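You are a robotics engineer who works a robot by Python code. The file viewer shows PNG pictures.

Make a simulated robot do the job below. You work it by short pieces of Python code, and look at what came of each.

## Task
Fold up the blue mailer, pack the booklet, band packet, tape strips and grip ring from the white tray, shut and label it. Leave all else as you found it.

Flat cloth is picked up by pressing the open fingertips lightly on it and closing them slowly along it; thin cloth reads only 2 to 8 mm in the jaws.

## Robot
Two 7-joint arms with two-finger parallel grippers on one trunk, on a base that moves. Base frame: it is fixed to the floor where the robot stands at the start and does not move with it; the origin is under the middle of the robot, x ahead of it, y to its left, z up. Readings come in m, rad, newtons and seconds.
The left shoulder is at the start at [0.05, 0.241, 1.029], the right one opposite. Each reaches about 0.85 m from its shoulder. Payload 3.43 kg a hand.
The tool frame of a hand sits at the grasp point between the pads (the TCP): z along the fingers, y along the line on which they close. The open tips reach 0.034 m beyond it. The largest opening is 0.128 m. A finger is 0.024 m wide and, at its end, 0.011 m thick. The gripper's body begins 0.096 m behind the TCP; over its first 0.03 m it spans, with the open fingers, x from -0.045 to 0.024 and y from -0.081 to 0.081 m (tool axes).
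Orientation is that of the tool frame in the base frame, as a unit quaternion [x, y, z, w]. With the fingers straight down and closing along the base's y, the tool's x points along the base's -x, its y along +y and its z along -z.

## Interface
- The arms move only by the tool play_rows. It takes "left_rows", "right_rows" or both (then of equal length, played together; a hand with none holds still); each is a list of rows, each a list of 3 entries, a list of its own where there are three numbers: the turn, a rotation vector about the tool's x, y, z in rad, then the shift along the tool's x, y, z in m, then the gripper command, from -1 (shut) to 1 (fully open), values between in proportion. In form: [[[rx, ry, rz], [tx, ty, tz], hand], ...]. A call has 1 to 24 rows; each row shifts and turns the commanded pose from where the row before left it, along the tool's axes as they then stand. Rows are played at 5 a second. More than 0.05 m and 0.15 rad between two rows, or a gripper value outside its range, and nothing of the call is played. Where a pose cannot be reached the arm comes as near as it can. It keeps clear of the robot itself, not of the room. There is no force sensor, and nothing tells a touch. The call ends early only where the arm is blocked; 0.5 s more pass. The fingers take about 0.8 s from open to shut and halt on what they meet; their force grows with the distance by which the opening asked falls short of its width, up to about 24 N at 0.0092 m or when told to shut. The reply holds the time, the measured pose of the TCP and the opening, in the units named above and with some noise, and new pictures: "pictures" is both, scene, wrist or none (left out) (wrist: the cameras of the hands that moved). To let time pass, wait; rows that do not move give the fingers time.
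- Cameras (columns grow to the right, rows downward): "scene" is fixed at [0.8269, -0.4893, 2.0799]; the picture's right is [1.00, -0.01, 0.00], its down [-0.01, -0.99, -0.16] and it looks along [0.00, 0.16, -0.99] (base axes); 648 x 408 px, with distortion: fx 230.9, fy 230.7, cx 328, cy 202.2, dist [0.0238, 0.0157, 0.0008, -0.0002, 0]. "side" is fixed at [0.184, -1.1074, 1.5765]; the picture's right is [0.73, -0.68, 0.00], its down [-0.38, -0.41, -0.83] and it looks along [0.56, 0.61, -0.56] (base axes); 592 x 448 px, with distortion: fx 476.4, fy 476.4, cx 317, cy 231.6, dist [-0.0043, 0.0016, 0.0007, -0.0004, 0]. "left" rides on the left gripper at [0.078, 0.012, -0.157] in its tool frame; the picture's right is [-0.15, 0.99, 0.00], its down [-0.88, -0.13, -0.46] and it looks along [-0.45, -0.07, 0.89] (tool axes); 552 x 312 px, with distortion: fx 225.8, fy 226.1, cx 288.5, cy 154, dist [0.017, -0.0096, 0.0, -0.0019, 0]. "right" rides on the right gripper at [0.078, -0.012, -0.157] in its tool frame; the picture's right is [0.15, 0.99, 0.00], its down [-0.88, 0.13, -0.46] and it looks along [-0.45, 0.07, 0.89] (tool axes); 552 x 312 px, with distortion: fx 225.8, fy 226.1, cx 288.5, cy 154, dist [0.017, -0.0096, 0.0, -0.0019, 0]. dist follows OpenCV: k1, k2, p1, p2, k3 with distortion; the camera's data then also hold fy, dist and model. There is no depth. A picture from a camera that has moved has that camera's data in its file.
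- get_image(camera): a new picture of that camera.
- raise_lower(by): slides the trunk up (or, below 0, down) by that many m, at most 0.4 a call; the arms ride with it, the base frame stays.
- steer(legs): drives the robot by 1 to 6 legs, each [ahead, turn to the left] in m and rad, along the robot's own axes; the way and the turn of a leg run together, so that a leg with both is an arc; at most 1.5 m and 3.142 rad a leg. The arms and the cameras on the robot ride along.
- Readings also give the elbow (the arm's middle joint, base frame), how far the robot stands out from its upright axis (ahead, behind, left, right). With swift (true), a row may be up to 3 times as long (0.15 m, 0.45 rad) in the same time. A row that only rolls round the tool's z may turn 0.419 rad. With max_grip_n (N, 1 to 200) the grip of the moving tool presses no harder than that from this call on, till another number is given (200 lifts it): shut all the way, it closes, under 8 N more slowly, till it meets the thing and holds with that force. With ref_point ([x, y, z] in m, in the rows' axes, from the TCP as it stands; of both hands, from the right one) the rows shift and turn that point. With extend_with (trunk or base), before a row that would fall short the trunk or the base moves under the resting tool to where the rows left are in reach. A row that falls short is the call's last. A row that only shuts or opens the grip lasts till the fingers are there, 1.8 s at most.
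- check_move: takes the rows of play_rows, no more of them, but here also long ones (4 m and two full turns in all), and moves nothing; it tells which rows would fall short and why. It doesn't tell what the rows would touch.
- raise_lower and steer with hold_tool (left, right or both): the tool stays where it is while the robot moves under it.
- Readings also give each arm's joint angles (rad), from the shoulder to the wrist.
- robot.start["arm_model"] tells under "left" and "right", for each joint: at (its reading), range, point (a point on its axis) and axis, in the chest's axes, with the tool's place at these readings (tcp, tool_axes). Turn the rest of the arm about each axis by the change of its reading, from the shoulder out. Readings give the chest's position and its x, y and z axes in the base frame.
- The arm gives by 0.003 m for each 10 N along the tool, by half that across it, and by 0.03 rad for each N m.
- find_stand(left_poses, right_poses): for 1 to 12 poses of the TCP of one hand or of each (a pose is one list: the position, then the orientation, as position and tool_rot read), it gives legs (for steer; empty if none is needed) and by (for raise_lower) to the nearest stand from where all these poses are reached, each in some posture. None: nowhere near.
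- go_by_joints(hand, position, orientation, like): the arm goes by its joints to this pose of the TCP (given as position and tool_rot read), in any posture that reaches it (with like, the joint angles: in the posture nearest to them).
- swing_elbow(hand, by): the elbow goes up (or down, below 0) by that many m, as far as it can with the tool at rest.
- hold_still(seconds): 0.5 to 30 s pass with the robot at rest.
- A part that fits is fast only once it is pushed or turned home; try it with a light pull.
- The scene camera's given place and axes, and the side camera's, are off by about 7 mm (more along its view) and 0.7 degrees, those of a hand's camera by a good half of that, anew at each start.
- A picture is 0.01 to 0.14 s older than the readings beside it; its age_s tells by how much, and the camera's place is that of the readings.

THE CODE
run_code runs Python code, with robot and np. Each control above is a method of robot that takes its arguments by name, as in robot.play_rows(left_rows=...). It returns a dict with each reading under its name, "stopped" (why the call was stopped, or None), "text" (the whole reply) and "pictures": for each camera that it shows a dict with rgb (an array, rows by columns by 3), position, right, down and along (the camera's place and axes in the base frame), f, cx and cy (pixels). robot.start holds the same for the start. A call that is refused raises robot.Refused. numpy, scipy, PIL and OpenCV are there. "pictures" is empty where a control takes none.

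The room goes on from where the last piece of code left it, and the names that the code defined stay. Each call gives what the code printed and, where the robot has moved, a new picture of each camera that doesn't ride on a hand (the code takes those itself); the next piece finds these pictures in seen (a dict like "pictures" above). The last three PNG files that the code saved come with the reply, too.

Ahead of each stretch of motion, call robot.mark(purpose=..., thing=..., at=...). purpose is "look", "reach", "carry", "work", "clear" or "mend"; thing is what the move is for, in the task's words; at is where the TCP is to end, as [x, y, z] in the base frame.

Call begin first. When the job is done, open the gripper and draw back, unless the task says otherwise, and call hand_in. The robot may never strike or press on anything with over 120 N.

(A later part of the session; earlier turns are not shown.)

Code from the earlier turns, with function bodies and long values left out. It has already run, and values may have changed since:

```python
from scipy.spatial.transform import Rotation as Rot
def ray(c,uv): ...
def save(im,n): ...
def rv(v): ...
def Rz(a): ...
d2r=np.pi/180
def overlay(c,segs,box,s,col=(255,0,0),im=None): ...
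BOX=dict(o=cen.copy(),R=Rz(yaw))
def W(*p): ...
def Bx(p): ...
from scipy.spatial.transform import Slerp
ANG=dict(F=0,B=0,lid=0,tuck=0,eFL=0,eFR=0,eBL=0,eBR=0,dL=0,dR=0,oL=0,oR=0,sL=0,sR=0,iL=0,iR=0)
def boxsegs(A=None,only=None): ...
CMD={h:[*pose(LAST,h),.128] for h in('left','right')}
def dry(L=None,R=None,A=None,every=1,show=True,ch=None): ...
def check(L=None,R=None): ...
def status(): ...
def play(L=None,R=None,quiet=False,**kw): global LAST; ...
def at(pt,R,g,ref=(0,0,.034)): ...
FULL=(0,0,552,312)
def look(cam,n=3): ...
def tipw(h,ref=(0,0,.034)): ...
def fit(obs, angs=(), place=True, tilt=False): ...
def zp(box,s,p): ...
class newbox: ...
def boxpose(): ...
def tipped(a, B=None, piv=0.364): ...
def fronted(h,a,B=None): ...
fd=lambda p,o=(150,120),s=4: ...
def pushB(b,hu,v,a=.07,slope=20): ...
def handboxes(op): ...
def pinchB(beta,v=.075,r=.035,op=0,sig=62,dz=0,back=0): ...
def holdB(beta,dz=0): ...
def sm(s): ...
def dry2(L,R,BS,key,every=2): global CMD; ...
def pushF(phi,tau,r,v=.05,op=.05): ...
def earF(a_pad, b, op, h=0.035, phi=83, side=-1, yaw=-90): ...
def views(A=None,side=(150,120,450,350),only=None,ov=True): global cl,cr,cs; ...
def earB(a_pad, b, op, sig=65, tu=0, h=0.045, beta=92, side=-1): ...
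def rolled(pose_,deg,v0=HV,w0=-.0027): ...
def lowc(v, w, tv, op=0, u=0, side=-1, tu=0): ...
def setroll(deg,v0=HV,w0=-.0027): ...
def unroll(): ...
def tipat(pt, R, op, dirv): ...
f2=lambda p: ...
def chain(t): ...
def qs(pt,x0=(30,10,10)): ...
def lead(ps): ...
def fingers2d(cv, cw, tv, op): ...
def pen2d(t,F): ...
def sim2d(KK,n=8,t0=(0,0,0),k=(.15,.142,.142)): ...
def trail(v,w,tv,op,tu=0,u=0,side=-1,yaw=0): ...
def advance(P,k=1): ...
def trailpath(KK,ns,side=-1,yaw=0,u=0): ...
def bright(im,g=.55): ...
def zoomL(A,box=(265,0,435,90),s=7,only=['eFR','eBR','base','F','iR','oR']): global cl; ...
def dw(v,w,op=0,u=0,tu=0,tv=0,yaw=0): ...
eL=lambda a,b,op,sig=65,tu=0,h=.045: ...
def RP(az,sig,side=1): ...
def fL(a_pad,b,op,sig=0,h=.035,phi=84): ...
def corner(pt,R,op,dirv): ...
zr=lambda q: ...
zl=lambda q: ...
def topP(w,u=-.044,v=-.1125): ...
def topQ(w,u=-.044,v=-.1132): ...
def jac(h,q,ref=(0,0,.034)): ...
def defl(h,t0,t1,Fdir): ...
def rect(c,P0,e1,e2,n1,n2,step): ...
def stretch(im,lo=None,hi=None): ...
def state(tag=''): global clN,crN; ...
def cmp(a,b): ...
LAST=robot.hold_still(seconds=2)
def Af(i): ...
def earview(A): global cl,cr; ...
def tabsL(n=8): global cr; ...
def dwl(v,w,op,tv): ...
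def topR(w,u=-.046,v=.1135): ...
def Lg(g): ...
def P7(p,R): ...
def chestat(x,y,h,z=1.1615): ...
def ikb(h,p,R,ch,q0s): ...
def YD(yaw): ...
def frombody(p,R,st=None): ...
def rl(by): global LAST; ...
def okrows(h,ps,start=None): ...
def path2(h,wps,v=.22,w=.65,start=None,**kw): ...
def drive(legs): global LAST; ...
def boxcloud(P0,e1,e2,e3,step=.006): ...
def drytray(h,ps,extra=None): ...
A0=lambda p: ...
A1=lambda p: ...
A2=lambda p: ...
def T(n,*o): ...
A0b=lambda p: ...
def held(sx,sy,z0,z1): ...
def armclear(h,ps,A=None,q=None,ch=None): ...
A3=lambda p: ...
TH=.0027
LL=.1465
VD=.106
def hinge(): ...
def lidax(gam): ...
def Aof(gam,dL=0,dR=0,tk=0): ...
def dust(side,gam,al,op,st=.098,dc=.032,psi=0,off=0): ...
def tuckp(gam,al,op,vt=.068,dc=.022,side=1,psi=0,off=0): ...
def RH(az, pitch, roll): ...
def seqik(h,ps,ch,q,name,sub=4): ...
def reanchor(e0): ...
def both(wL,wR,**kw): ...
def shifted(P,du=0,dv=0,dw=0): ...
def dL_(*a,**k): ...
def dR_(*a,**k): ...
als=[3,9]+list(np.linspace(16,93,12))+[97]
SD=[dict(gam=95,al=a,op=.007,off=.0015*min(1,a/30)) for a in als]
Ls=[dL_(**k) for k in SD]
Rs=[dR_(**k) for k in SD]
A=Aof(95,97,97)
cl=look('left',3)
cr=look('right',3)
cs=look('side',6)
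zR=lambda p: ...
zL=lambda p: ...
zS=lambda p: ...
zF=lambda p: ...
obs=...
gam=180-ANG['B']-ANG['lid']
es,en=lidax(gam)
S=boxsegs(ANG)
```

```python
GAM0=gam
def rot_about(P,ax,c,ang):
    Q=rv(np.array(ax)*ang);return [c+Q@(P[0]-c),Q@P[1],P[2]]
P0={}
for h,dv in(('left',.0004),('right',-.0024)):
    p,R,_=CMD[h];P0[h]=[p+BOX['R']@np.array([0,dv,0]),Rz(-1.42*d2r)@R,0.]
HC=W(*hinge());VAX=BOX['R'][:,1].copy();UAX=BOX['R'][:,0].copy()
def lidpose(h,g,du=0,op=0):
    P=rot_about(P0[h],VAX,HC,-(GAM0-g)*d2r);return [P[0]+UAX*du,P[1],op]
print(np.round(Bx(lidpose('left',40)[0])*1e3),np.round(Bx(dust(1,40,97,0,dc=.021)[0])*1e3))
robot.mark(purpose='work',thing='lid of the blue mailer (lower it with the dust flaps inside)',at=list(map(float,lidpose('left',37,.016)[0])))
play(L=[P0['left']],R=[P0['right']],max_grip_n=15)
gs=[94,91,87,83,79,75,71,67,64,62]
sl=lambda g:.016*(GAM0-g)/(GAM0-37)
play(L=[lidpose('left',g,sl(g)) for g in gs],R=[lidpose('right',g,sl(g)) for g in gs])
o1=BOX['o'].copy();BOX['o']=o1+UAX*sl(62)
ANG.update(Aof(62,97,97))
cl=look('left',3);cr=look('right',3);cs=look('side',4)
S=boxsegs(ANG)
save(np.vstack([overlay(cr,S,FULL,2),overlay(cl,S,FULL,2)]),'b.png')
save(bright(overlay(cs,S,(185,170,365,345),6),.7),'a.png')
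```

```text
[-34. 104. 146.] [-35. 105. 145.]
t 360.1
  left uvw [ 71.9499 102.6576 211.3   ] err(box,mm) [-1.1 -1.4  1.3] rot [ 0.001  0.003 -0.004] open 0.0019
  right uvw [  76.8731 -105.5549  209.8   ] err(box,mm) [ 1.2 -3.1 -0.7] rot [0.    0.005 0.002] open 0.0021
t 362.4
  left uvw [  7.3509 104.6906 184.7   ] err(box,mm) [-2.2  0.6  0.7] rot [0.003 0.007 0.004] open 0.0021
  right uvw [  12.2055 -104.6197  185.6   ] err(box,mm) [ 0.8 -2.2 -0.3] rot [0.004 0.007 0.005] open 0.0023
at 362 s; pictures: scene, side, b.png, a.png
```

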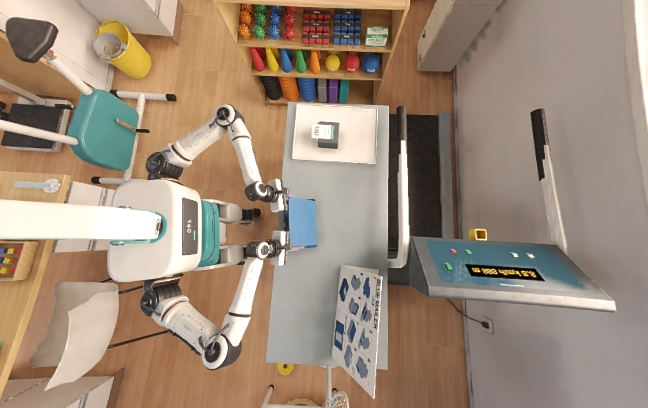

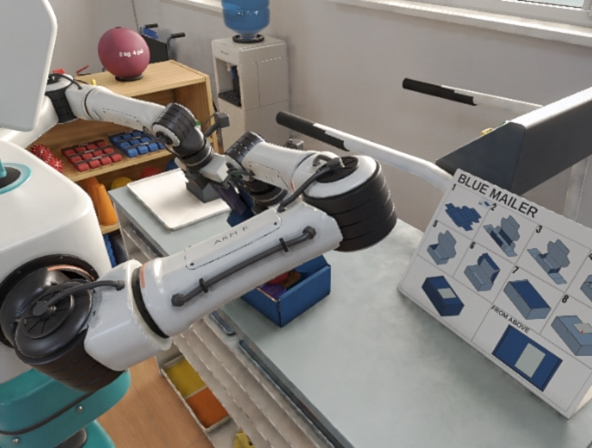

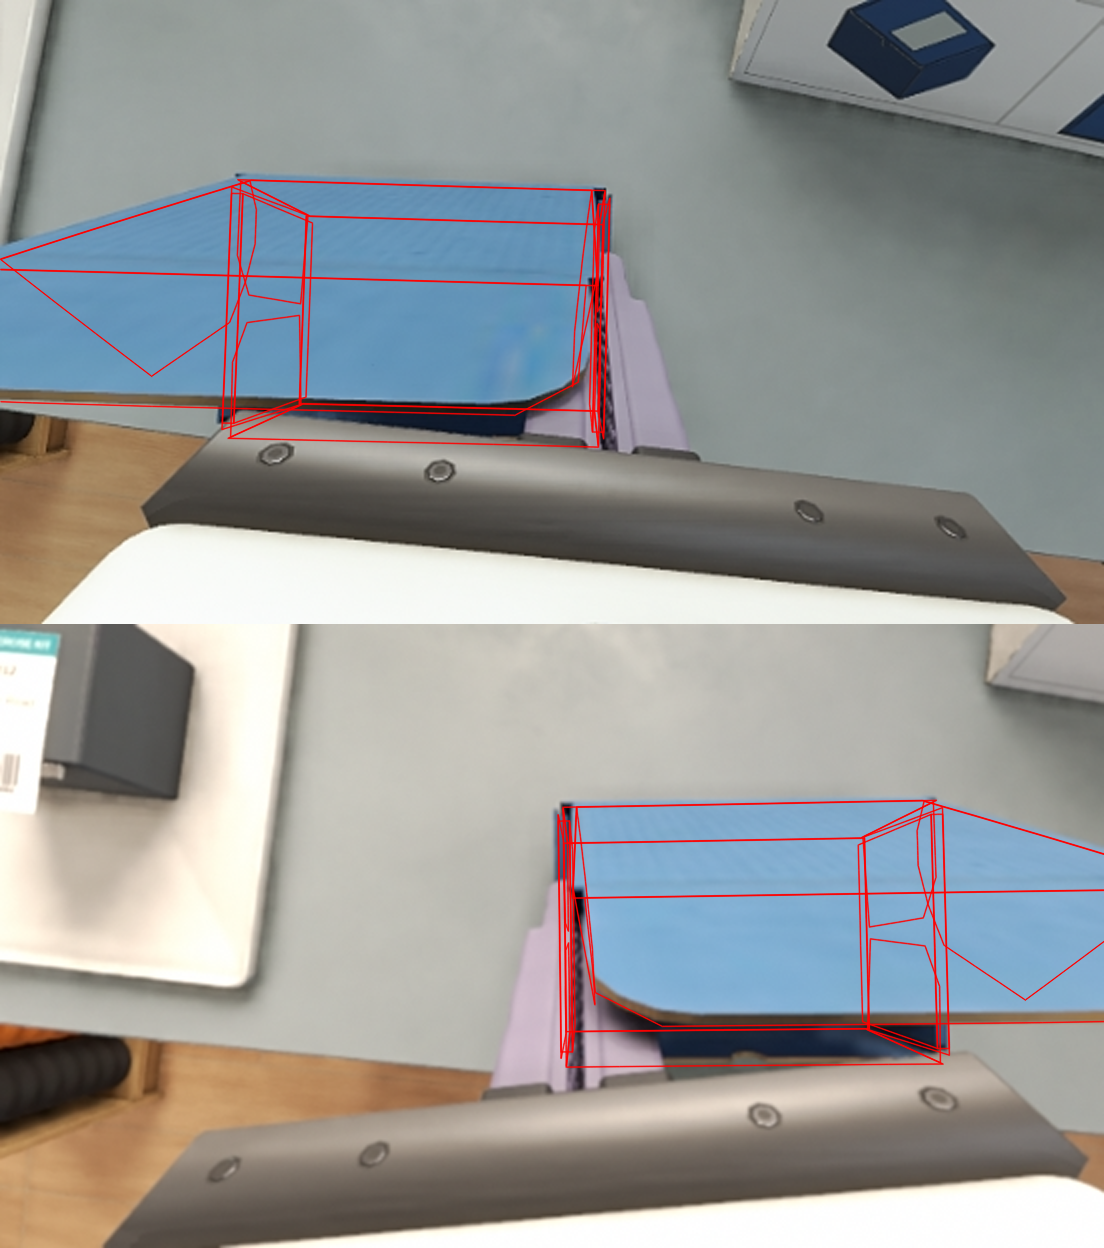

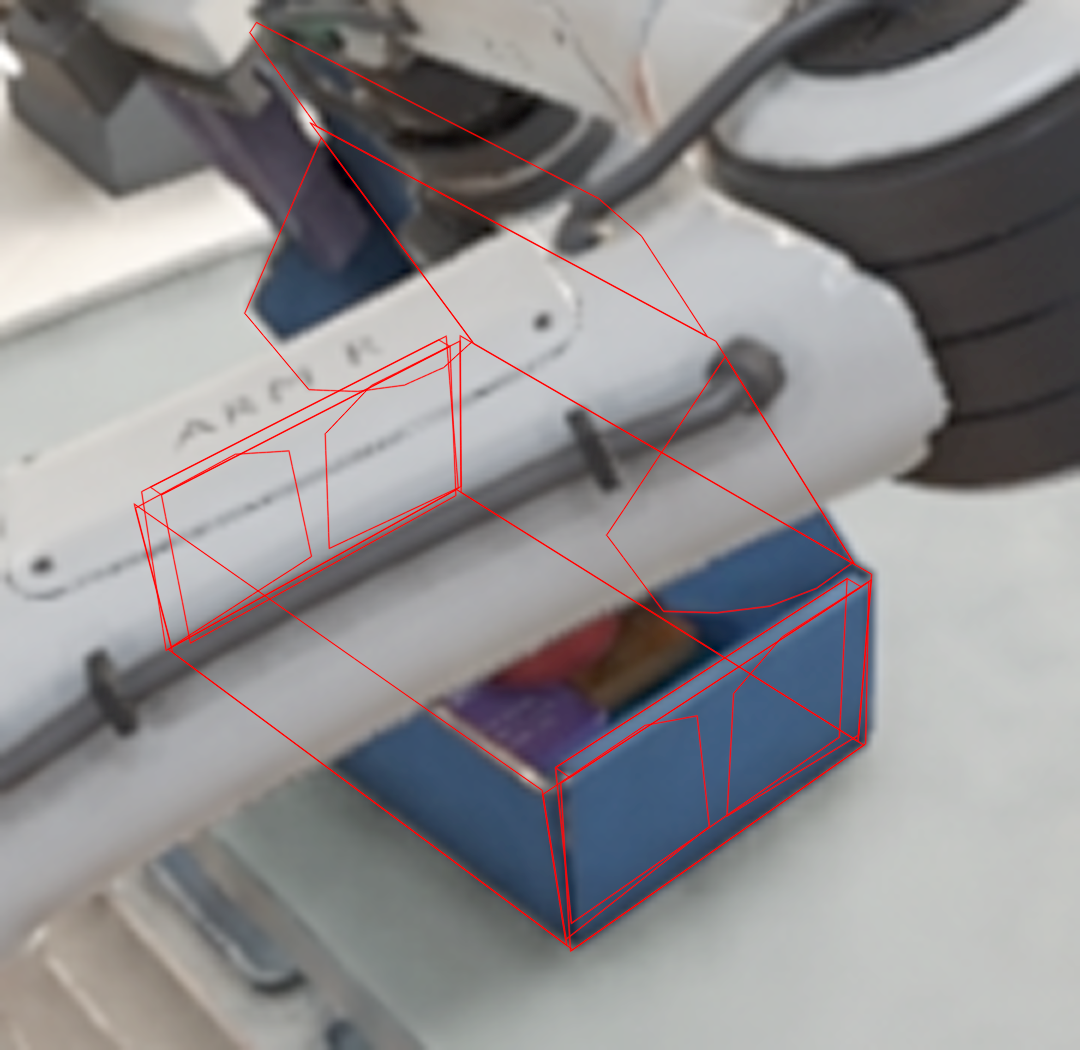

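```python
gs=[60,57,54,51,48,45,42,39,37,36]
Ls=[lidpose('left',g,sl(g)) for g in gs];Rs=[lidpose('right',g,sl(g)) for g in gs]
print(check(L=Ls,R=Rs));dry(L=Ls,R=Rs,A=ANG,every=3)
play(L=Ls,R=Rs)
BOX['o']=o1+UAX*sl(36)
ANG.update(Aof(36,97,97))
print(LAST['left_joint angles'],LAST['right_joint angles'])
cl=look('left',3);cr=look('right',3);cs=look('side',4)
S=boxsegs(ANG)
save(np.vstack([overlay(cr,S,FULL,2),overlay(cl,S,FULL,2)]),'b.png')
save(bright(overlay(cs,S,(185,170,365,345),6),.7),'a.png')
```

```text
every row is in reach
 0 | l ik 0/0.00 mg0.54(j4) z148 card272 dL:-1 lid:9 tuck:10 | r ik 0/0.00 mg0.52(j4) z150 card257 dR:-1 lid:7 tuck:8 | hh 48
 3 | l ik 0/0.00 mg0.38(j4) z135 card267 dL:-3 | r ik 0/0.00 mg0.36(j4) z137 card260 dR:-1 lid:20 | hh 48
 6 | l ik 0/0.00 mg0.26(j4) z120 card262 dL:-5 | r ik 0/0.00 mg0.25(j4) z123 card260 dR:-3 | hh 48
 9 | l ik 0/0.00 mg0.16(j5) z110 card253 dL:-5 | r ik 0/0.00 mg0.21(j4) z113 card259 dR:-5 | hh 48
t 364.7
  left uvw [-32.7091 102.5134 138.9   ] err(box,mm) [-1.  -1.6  0.6] rot [0.001 0.007 0.   ] open 0.0021
  right uvw [ -30.518  -104.5264  140.7   ] err(box,mm) [ 0.3 -2.1 -0.1] rot [0.    0.005 0.004] open 0.0023
[1.588, 0.574, -1.887, 2.3, -2.7, 1.546, 1.967] [1.843, 0.475, -2.126, 2.314, -2.587, 1.489, 2.227]
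at 365 s; pictures: scene, side, b.png, a.png
```

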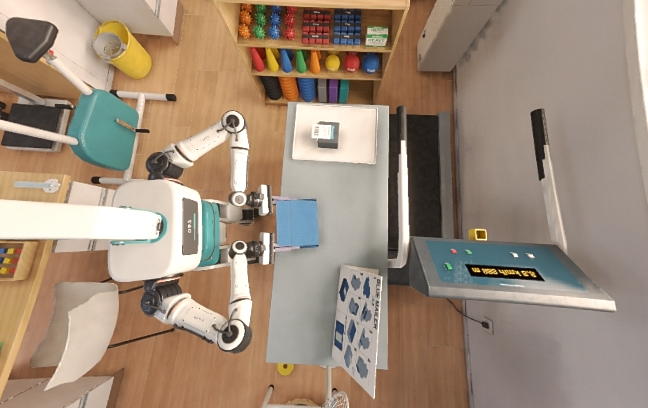

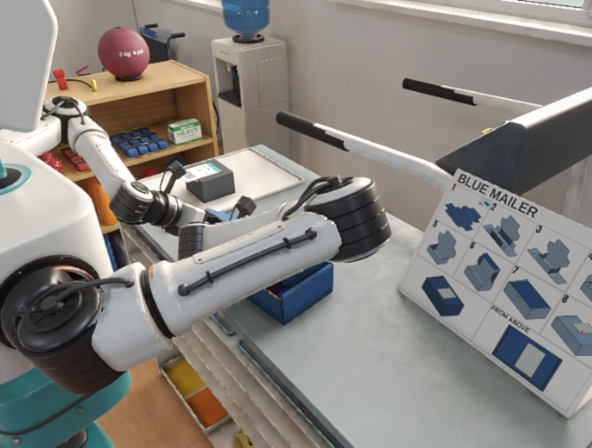

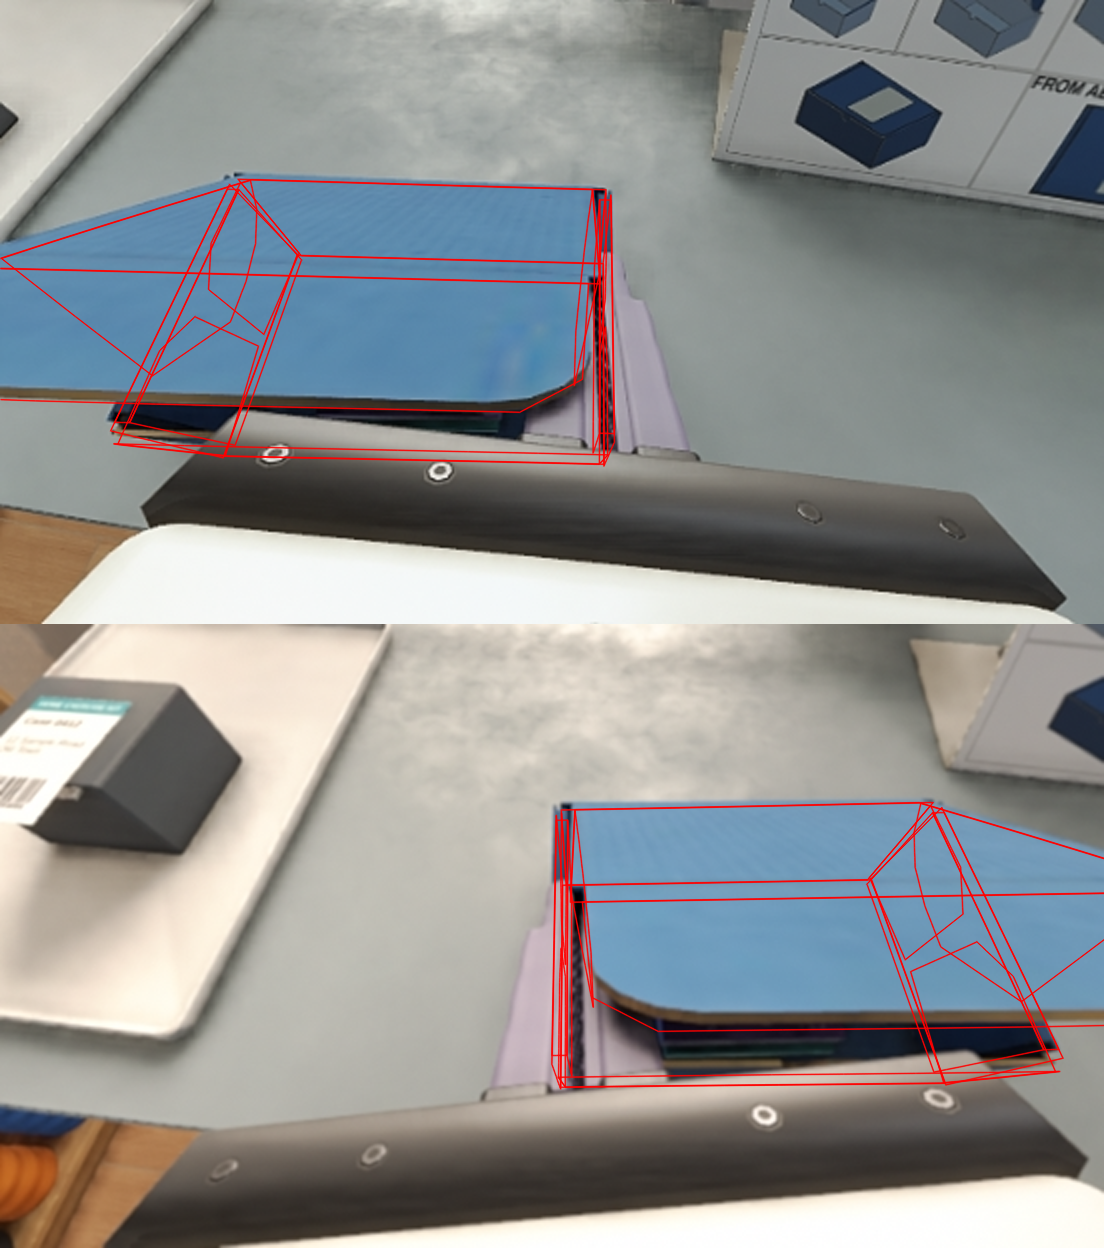

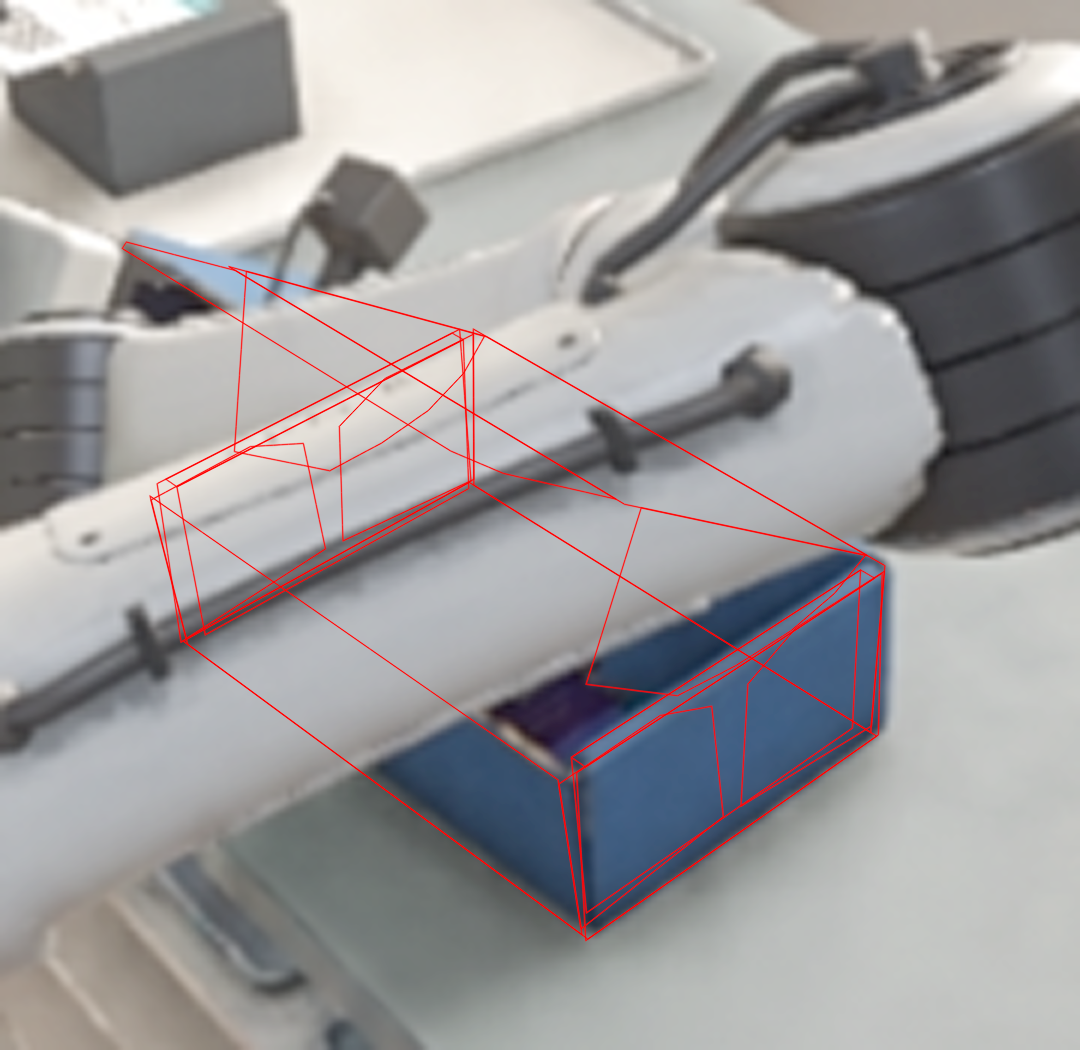

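```python
es,en=lidax(36);ES=BOX['R']@es;EN=BOX['R']@en
def unfold(h,deg,op):
    s=1 if h=='left' else -1;c=W(*(hinge()+[0,s*VD,0]));P=rot_about(CMD[h],ES,c,-s*deg*d2r);return [P[0],P[1],op]
print(np.round(Bx(unfold('left',6,0)[0])*1e3,1),np.round(Bx(CMD['left'][0])*1e3,1),np.round(Bx(unfold('right',6,0)[0])*1e3,1),np.round(Bx(CMD['right'][0])*1e3,1))
UL=unfold('left',6,0);UR=unfold('right',5.5,0)
LA=[unfold('left',3,0),UL];RA=[unfold('right',3,0),UR]
def mv(P,s=0,n=0,v=0,op=None): return [P[0]+ES*s+EN*n+VAX*v,P[1],P[2] if op is None else op]
LO=[mv(UL,v=.001,op=.013)]
Rmid=Slerp([0,1],Rot.from_matrix([UL[1],tuckp(36,0,0)[1]]))
def tipP(s,n,v,R,op): return at(hinge()+es*s+en*n+[0,v,0],R,op)
LB=path2('left',[mv(UL,s=.03,n=.002,v=.002,op=.013),mv(UL,s=.046,n=.004,v=.006,op=.013),tipP(.152,.024,.15,Rmid(.1).as_matrix(),.02),tipP(.162,.012,.16,Rmid(.55).as_matrix(),.034),tuckp(36,0,.04,vt=.128)],v=.1,start=LO[-1],ref=(0,0,.034))
print(len(LB));dry(L=LA+LO+LB,R=RA,A=Aof(36,90,90),every=1);print(check(L=LA+LO+LB,R=RA))
```

```text
[-38.9 106.1 138.3] [-38.8 104.1 138.3] [ -38.1 -104.2  140.6] [ -38.  -102.4  140.8]
22
 0 | l ik 0/0.00 mg0.17(j5) z111 card252 dL:-2 lid:7 tuck:7 | r ik 0/0.00 mg0.19(j4) z113 card259 dR:-3 tuck:4 lid:4 | hh 51
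 1 | l ik 0/0.00 mg0.17(j5) z111 card252 dL:-0 lid:7 tuck:7 | r ik 0/0.00 mg0.19(j4) z113 card259 dR:-2 lid:5 tuck:5 | hh 55
 2 | l ik 0/0.00 mg0.17(j5) z111 card248 dL:5 lid:7 tuck:7 | r ik 0/0.00 mg0.19(j4) z113 card259 dR:-2 lid:5 tuck:5 | hh 56
 3 | l ik 0/0.00 mg0.17(j4) z119 card252 dL:5 lid:8 tuck:8 | r ik 0/0.00 mg0.19(j4) z113 card259 dR:-2 lid:5 tuck:5 | hh 57
 4 | l ik 0/0.00 mg0.12(j4) z126 card256 dL:4 lid:9 tuck:9 | r ik 0/0.00 mg0.19(j4) z113 card259 dR:-2 lid:5 tuck:5 | hh 57
 5 | l ik 0/0.00 mg0.07(j4) z134 card258 dL:9 tuck:11 lid:11 | r ik 0/0.00 mg0.19(j4) z113 card259 dR:-2 lid:5 tuck:5 | hh 61
 6 | l ik 0/0.00 mg0.03(j4) z136 card250 tuck:9 lid:11 dL:14 | r ik 0/0.00 mg0.19(j4) z113 card259 dR:-2 lid:5 tuck:5 | hh 76
 7 | l ik 0/0.00 mg0.00(j4) z136 card234 lid:20 | r ik 0/0.00 mg0.19(j4) z113 card259 dR:-2 lid:5 tuck:5 | hh 101
 8 | l ik 0/0.00 mg0.00(j4) z136 card225  | r ik 0/0.00 mg0.19(j4) z113 card259 dR:-2 lid:5 tuck:5 | hh 119
 9 | l ik 0/0.00 mg0.03(j4) z137 card223  | r ik 0/0.00 mg0.19(j4) z113 card259 dR:-2 lid:5 tuck:5 | hh 133
10 | l ik 0/0.00 mg0.08(j4) z137 card222  | r ik 0/0.00 mg0.19(j4) z113 card259 dR:-2 lid:5 tuck:5 | hh 148
11 | l ik 0/0.00 mg0.14(j4) z138 card221  | r ik 0/0.00 mg0.19(j4) z113 card259 dR:-2 lid:5 tuck:5 | hh 164
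12 | l ik 0/0.00 mg0.22(j4) z139 card219  | r ik 0/0.00 mg0.19(j4) z113 card259 dR:-2 lid:5 tuck:5 | hh 172
13 | l ik 0/0.00 mg0.30(j4) z140 card208  | r ik 0/0.00 mg0.19(j4) z113 card259 dR:-2 lid:5 tuck:5 | hh 172
14 | l ik 0/0.00 mg0.38(j4) z141 card196  | r ik 0/0.00 mg0.19(j4) z113 card259 dR:-2 lid:5 tuck:5 | hh 173
15 | l ik 0/0.00 mg0.47(j4) z142 card184  | r ik 0/0.00 mg0.19(j4) z113 card259 dR:-2 lid:5 tuck:5 | hh 174
16 | l ik 0/0.00 mg0.56(j4) z143 card172  | r ik 0/0.00 mg0.19(j4) z113 card259 dR:-2 lid:5 tuck:5 | hh 175
17 | l ik 0/0.00 mg0.64(j4) z142 card161  | r ik 0/0.00 mg0.19(j4) z113 card259 dR:-2 lid:5 tuck:5 | hh 175
18 | l ik 0/0.00 mg0.72(j4) z142 card152  | r ik 0/0.00 mg0.19(j4) z113 card259 dR:-2 lid:5 tuck:5 | hh 175
19 | l ik 0/0.00 mg0.79(j4) z142 card144  | r ik 0/0.00 mg0.19(j4) z113 card259 dR:-2 lid:5 tuck:5 | hh 174
20 | l ik 0/0.00 mg0.86(j4) z135 card133  | r ik 0/0.00 mg0.19(j4) z113 card259 dR:-2 lid:5 tuck:5 | hh 172
21 | l ik 0/0.00 mg0.90(j6) z126 card120  | r ik 0/0.00 mg0.19(j4) z113 card259 dR:-2 lid:5 tuck:5 | hh 171
22 | l ik 0/0.00 mg0.86(j6) z117 card112  | r ik 0/0.00 mg0.19(j4) z113 card259 dR:-2 lid:5 tuck:5 | hh 169
23 | l ik 0/0.00 mg0.82(j6) z110 card99  | r ik 0/0.00 mg0.19(j4) z113 card259 dR:-2 lid:5 tuck:5 | hh 167
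24 | l ik 0/0.00 mg0.79(j6) z99 card82  | r ik 0/0.00 mg0.19(j4) z113 card259 dR:-2 lid:5 tuck:5 | hh 162
every row is in reach
at 365 s; pictures: scene, side
```

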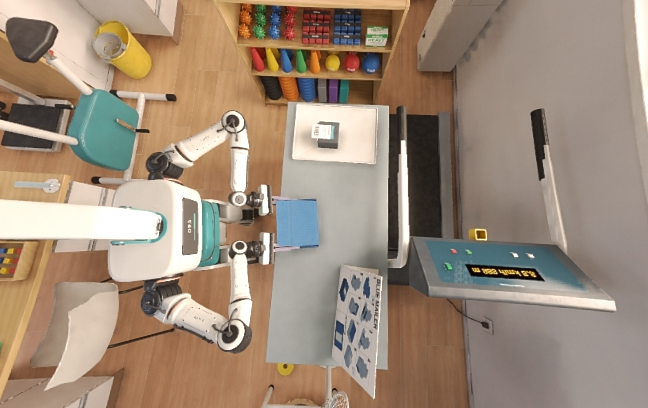

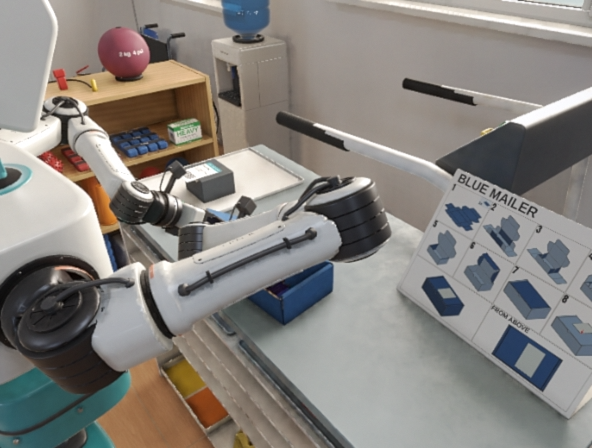

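```python
RM=lambda t:Rmid(t).as_matrix()
LB=path2('left',[mv(UL,s=.026,n=.004,v=.001,op=.013),mv(UL,s=.040,n=.008,v=.004,op=.013),tipP(.137,.028,.14,RM(.03),.015),tipP(.118,.018,.168,RM(.25),.024),tipP(.138,.006,.162,RM(.62),.034),tuckp(36,0,.04,vt=.128)],v=.09,start=LO[-1],ref=(0,0,.034))
print(len(LB));dry(L=LA+LO+LB,A=Aof(36,90,90),every=1);print(check(L=LA+LO+LB,R=RA))
```

```text
23
 0 | l ik 0/0.00 mg0.17(j5) z111 card252 dL:-2 lid:7 tuck:7 | hh 50
 1 | l ik 0/0.00 mg0.17(j5) z111 card252 dL:-0 lid:7 tuck:7 | hh 52
 2 | l ik 0/0.00 mg0.17(j5) z111 card248 dL:5 lid:7 tuck:7 | hh 53
 3 | l ik 0/0.00 mg0.17(j4) z117 card252 dL:6 lid:8 tuck:9 | hh 52
 4 | l ik 0/0.00 mg0.13(j4) z123 card255 dL:5 lid:11 tuck:11 | hh 53
 5 | l ik 0/0.00 mg0.08(j4) z128 card257 dL:6 lid:15 tuck:15 | hh 55
 6 | l ik 0/0.00 mg0.06(j4) z128 card249 dL:6 tuck:15 lid:15 | hh 66
 7 | l ik 0/0.00 mg0.04(j4) z126 card233 dL:13 tuck:19 lid:19 | hh 85
 8 | l ik 0/0.00 mg0.04(j4) z125 card222  | hh 101
 9 | l ik 0/0.00 mg0.07(j4) z122 card212  | hh 120
10 | l ik 0/0.00 mg0.14(j4) z120 card203  | hh 141
11 | l ik 0/0.00 mg0.21(j4) z118 card199  | hh 159
12 | l ik 0/0.00 mg0.28(j4) z117 card195  | hh 175
13 | l ik 0/0.00 mg0.35(j4) z118 card188  | hh 190
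14 | l ik 0/0.00 mg0.43(j4) z121 card180  | hh 191
15 | l ik 0/0.00 mg0.51(j4) z124 card172  | hh 189
16 | l ik 0/0.00 mg0.59(j4) z128 card163  | hh 187
17 | l ik 0/0.00 mg0.67(j4) z131 card154  | hh 186
18 | l ik 0/0.00 mg0.75(j4) z132 card146  | hh 185
19 | l ik 0/0.00 mg0.82(j4) z134 card139  | hh 184
20 | l ik 0/0.00 mg0.88(j4) z135 card133  | hh 182
21 | l ik 0/0.00 mg0.91(j6) z128 card121  | hh 179
22 | l ik 0/0.00 mg0.88(j6) z121 card111  | hh 176
23 | l ik 0/0.00 mg0.84(j6) z114 card106  | hh 172
24 | l ik 0/0.00 mg0.81(j6) z108 card98  | hh 166
25 | l ik 0/0.00 mg0.79(j6) z99 card82  | hh 159
every row is in reach
at 365 s; pictures: scene, side
```

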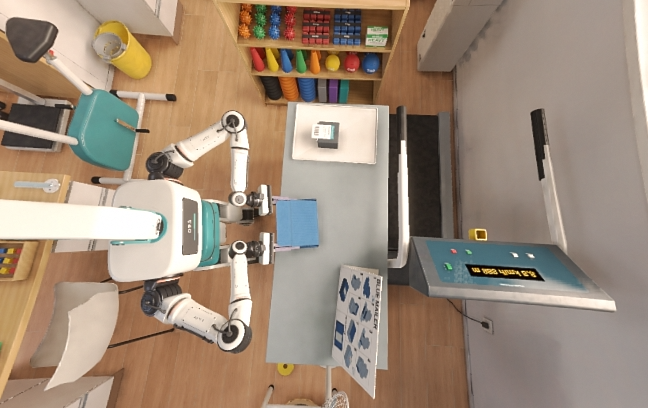

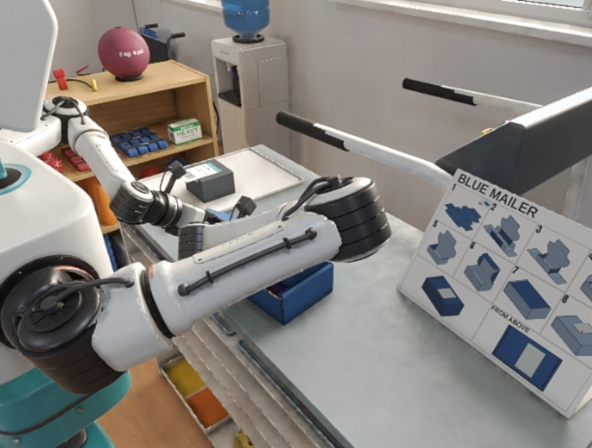

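```python
robot.mark(purpose='clear',thing='left dust flap',at=list(map(float,mv(UL,s=.042,n=.008,v=.003)[0])))
play(L=LA,R=RA,quiet=True)
play(L=LO,quiet=True)
play(L=[mv(UL,s=s,n=n,v=.002,op=.013) for s,n in((.01,.001),(.024,.004),(.036,.007),(.042,.008))])
ANG.update(Aof(36,90,90))
cl=look('left',3);cr=look('right',3);cs=look('side',3)
S=boxsegs(ANG)
save(np.vstack([overlay(cr,S,FULL,2),overlay(cl,S,FULL,2)]),'b.png')
save(bright(overlay(cl,[],(230,55,370,230),6),.7),'a.png')
```

```text
t 367.6
  left uvw [-80.221  106.9419 157.3   ] err(box,mm) [-2.6 -1.2  0.8] rot [-0.003  0.004 -0.002] open 0.0132
  right uvw [ -36.8976 -105.6741  139.3   ] err(box,mm) [ 1.2 -1.6 -1.3] rot [-0.003  0.007  0.002] open 0.0023
at 368 s; pictures: scene, side, b.png, a.png
```

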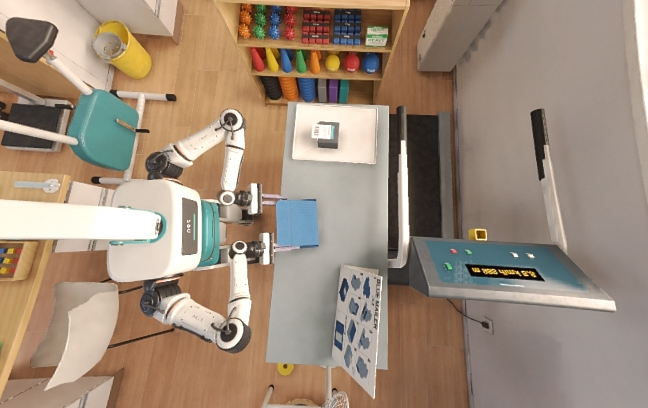

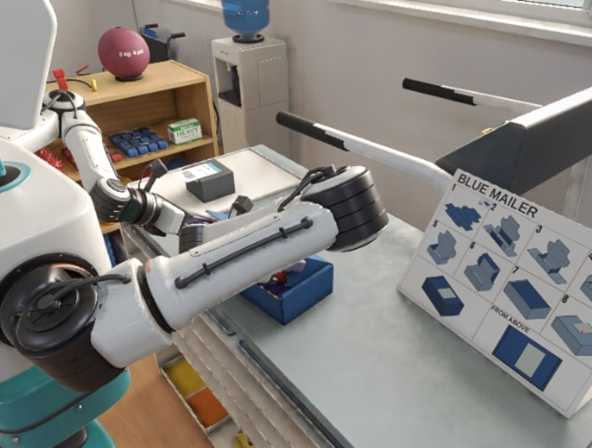

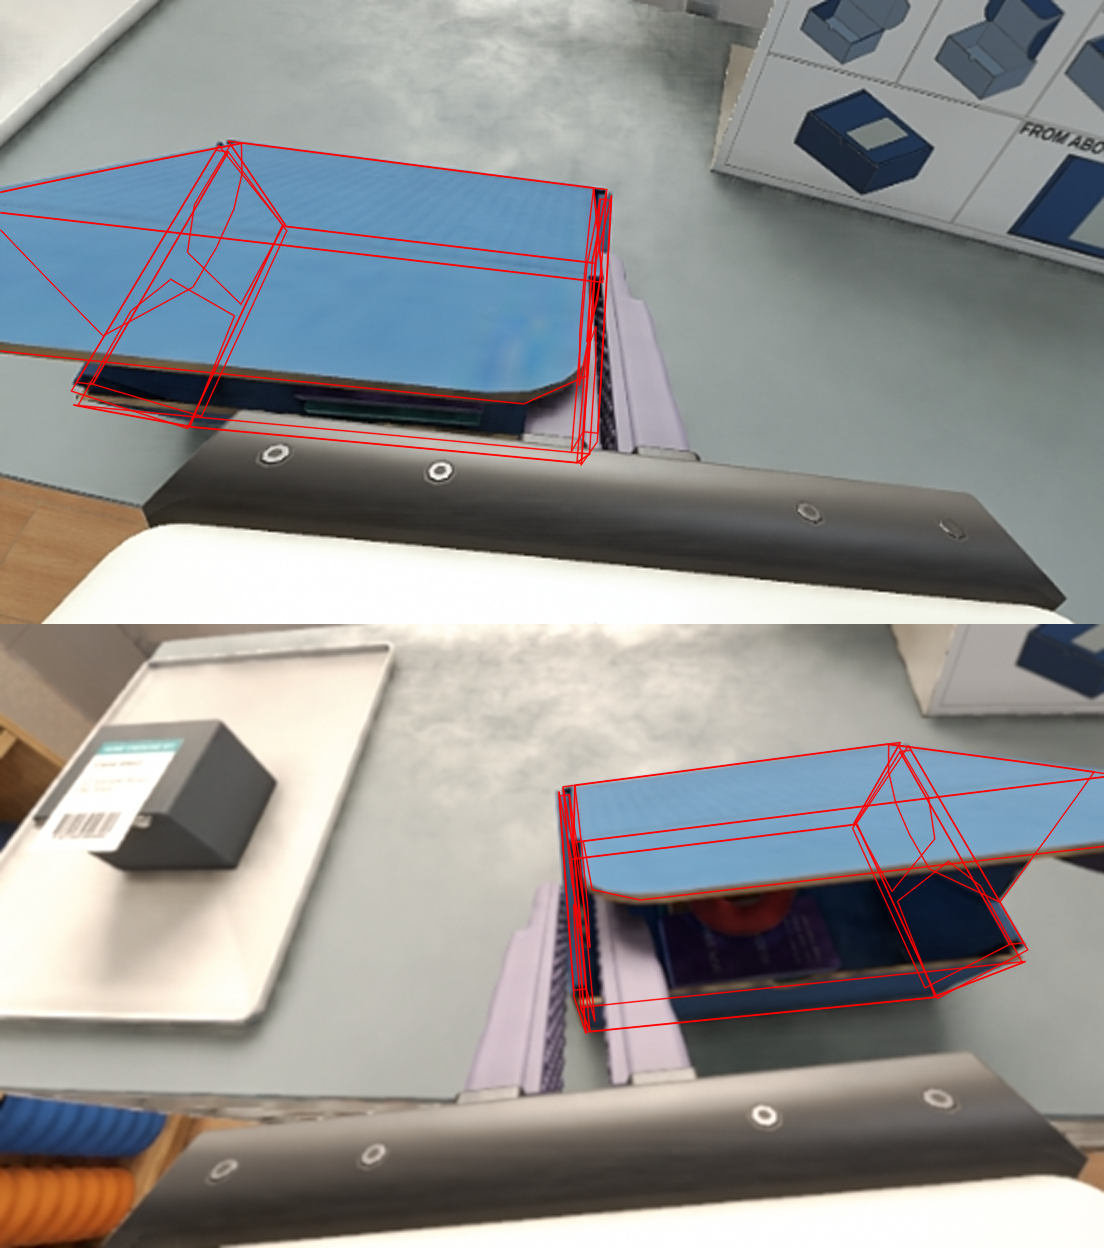

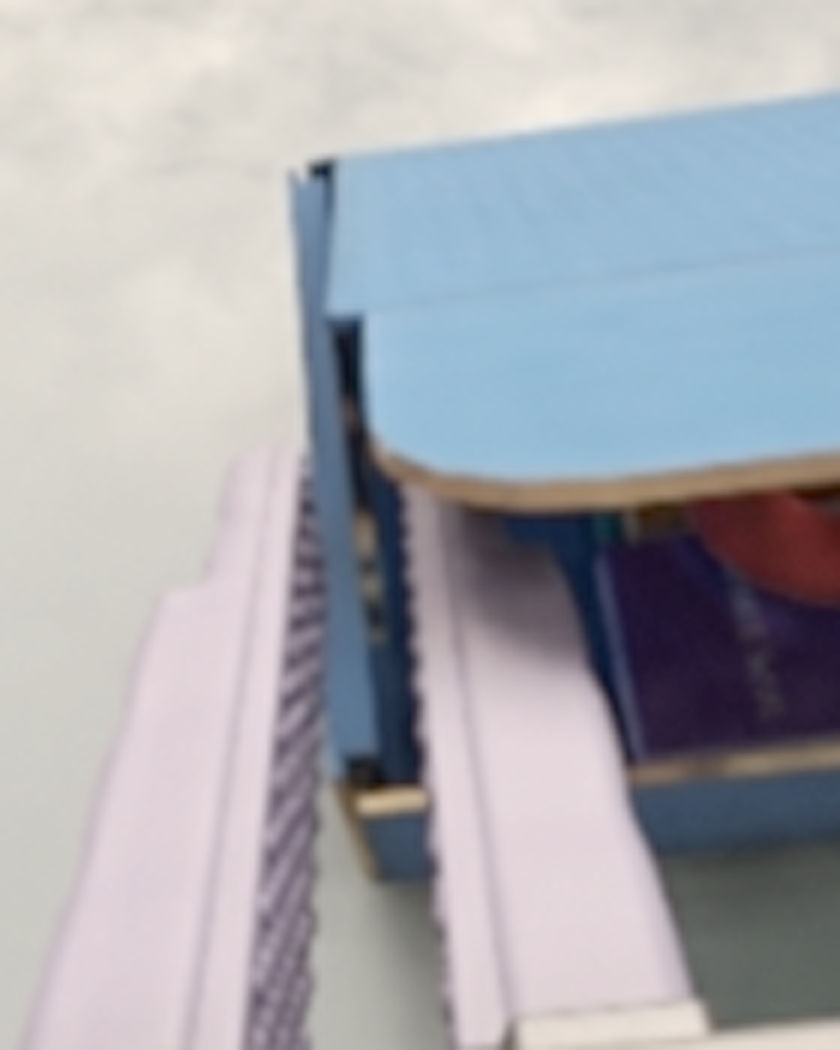

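```python
LB=path2('left',[tipP(.139,.029,.14,RM(.03),.015),tipP(.118,.018,.168,RM(.25),.024),tipP(.138,.006,.162,RM(.62),.034),tuckp(36,0,.036,vt=.122)],v=.09,ref=(0,0,.034))
print(len(LB),check(L=LB))
robot.mark(purpose='reach',thing='tuck flap of the blue mailer',at=list(map(float,tuckp(36,0,0)[0])))
play(L=LB)
cl=look('left',3);cs=look('side',3)
S=boxsegs(ANG)
save(overlay(cl,S,FULL,2.5),'b.png')
save(overlay(cl,[],(150,0,450,230),4.5),'a.png')
```

```text
21 every row is in reach
t 372.4
  left uvw [-56.7047 156.1711 177.5   ] err(box,mm) [-0.9  0.2  1.1] rot [-0.008  0.006 -0.008] open 0.0363
  right uvw [ -36.8103 -105.88    139.4   ] err(box,mm) [ 1.3 -1.8 -1.2] rot [-0.002  0.007  0.001] open 0.0023
at 372 s; pictures: scene, side, b.png, a.png
```

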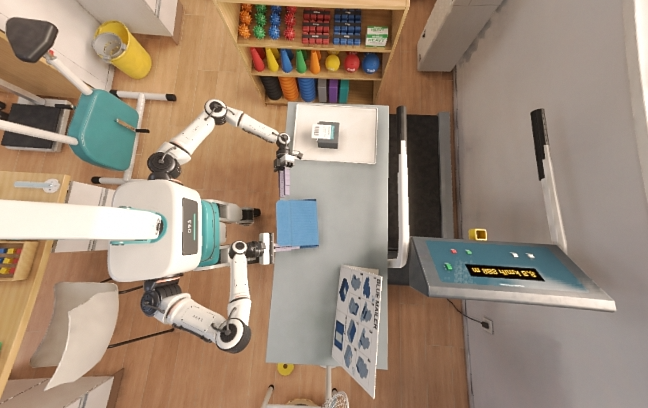

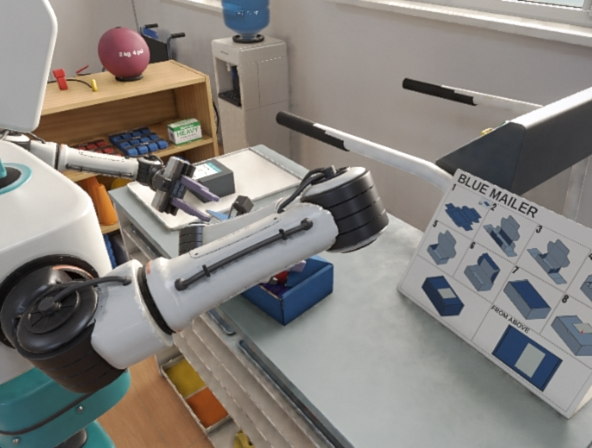

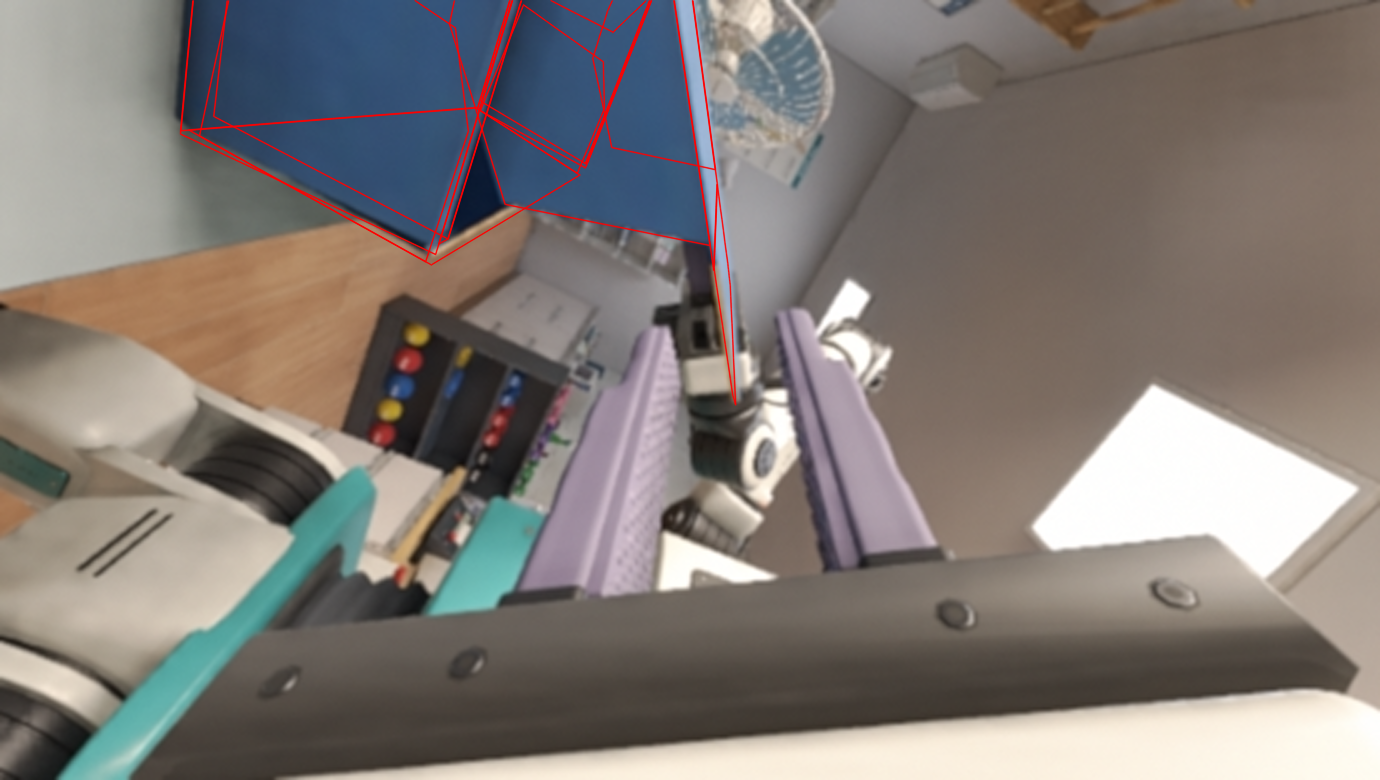

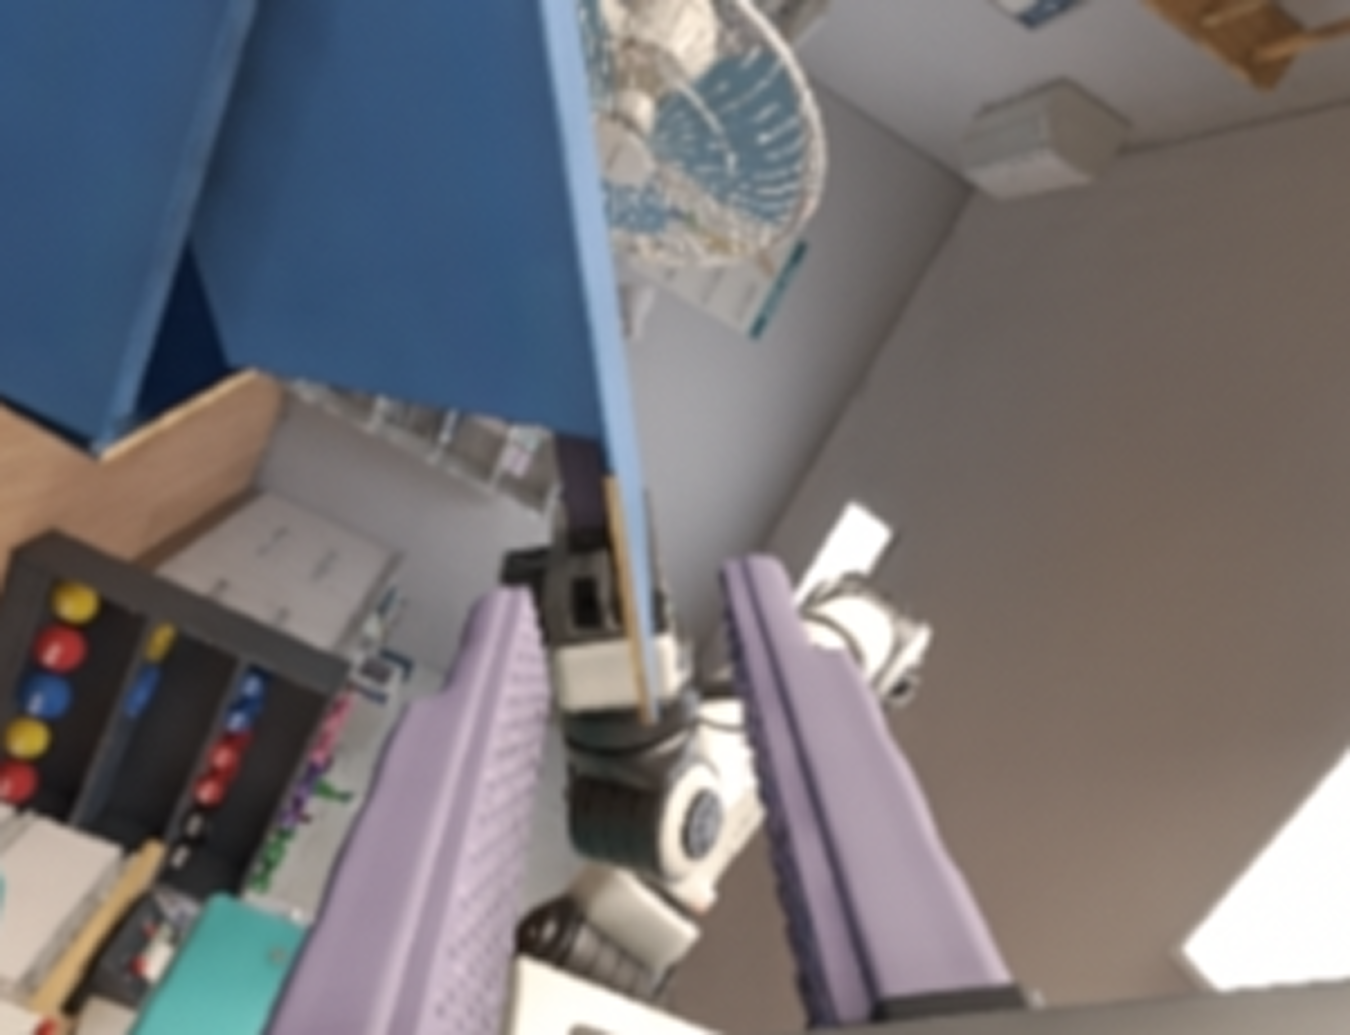

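```python
def onvb(c,uv,v):
    d=ray(c,uv)@BOX['R'];o=Bx(np.array(c['position']));return o+d*(v-o[1])/d[1]
zz=lambda p:zp((150,0),4.5,p)
for n,uv,v in[('front wall top corner',zz((98,460)),.1145),('side wall top front',zz((100,447)),.119),('bottom front',zp((0,0),2.5,(177,118)),.119),('crease inner',zz((607,478)),.106),('flap front at lid',zz((604,436)),.108),('flap corner',zz((226,365)),.108),('front wall top far',zz((258,370)),-.1145)]:
    print(n,np.round(onvb(cl,uv,v)*1e3,1))
print('model crease',np.round((hinge()+es*LL)*1e3,1),'hinge',hinge())
CT=np.array([.0007,0,-.001])
def tk(*a,**k): return shifted(tuckp(*a,**k),*CT)
Ls=[tk(36,0,o,vt=v) for o,v in((.034,.112),(.028,.097),(.02,.082),(.012,.071),(.008,.068))]
play(L=Ls,max_grip_n=15)
play(L=[tk(36,0,0)])
cl=look('left',3)
save(overlay(cl,boxsegs(ANG),FULL,2.5),'b.png')
```

```text
front wall top corner [-77.8 114.5  74.4]
side wall top front [-73.1 119.   75.6]
bottom front [-70.1 119.   -0. ]
crease inner [-37.5 106.  161.2]
flap front at lid [-30.  108.  156.6]
flap corner [-51.9 108.   88.5]
front wall top far [-121.  -114.5   44.9]
model crease [-38.8   0.  162.4] hinge [0.0798 0.     0.0763]
t 374.4
  left uvw [-55.4318 101.1846 177.3   ] err(box,mm) [-0.4 -0.8  1.9] rot [-0.001  0.006 -0.004] open 0.0149
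  right uvw [ -36.8103 -105.88    139.4   ] err(box,mm) [ 1.3 -1.8 -1.2] rot [-0.002  0.007  0.001] open 0.0023
t 375.7
  left uvw [-55.332  101.1784 177.4   ] err(box,mm) [-0.3 -0.8  2. ] rot [-0.003  0.007 -0.002] open 0.0019
  right uvw [ -36.7105 -105.8862  139.5   ] err(box,mm) [ 1.4 -1.8 -1.1] rot [-0.002  0.007  0.001] open 0.0023
at 376 s; pictures: scene, side, b.png
```

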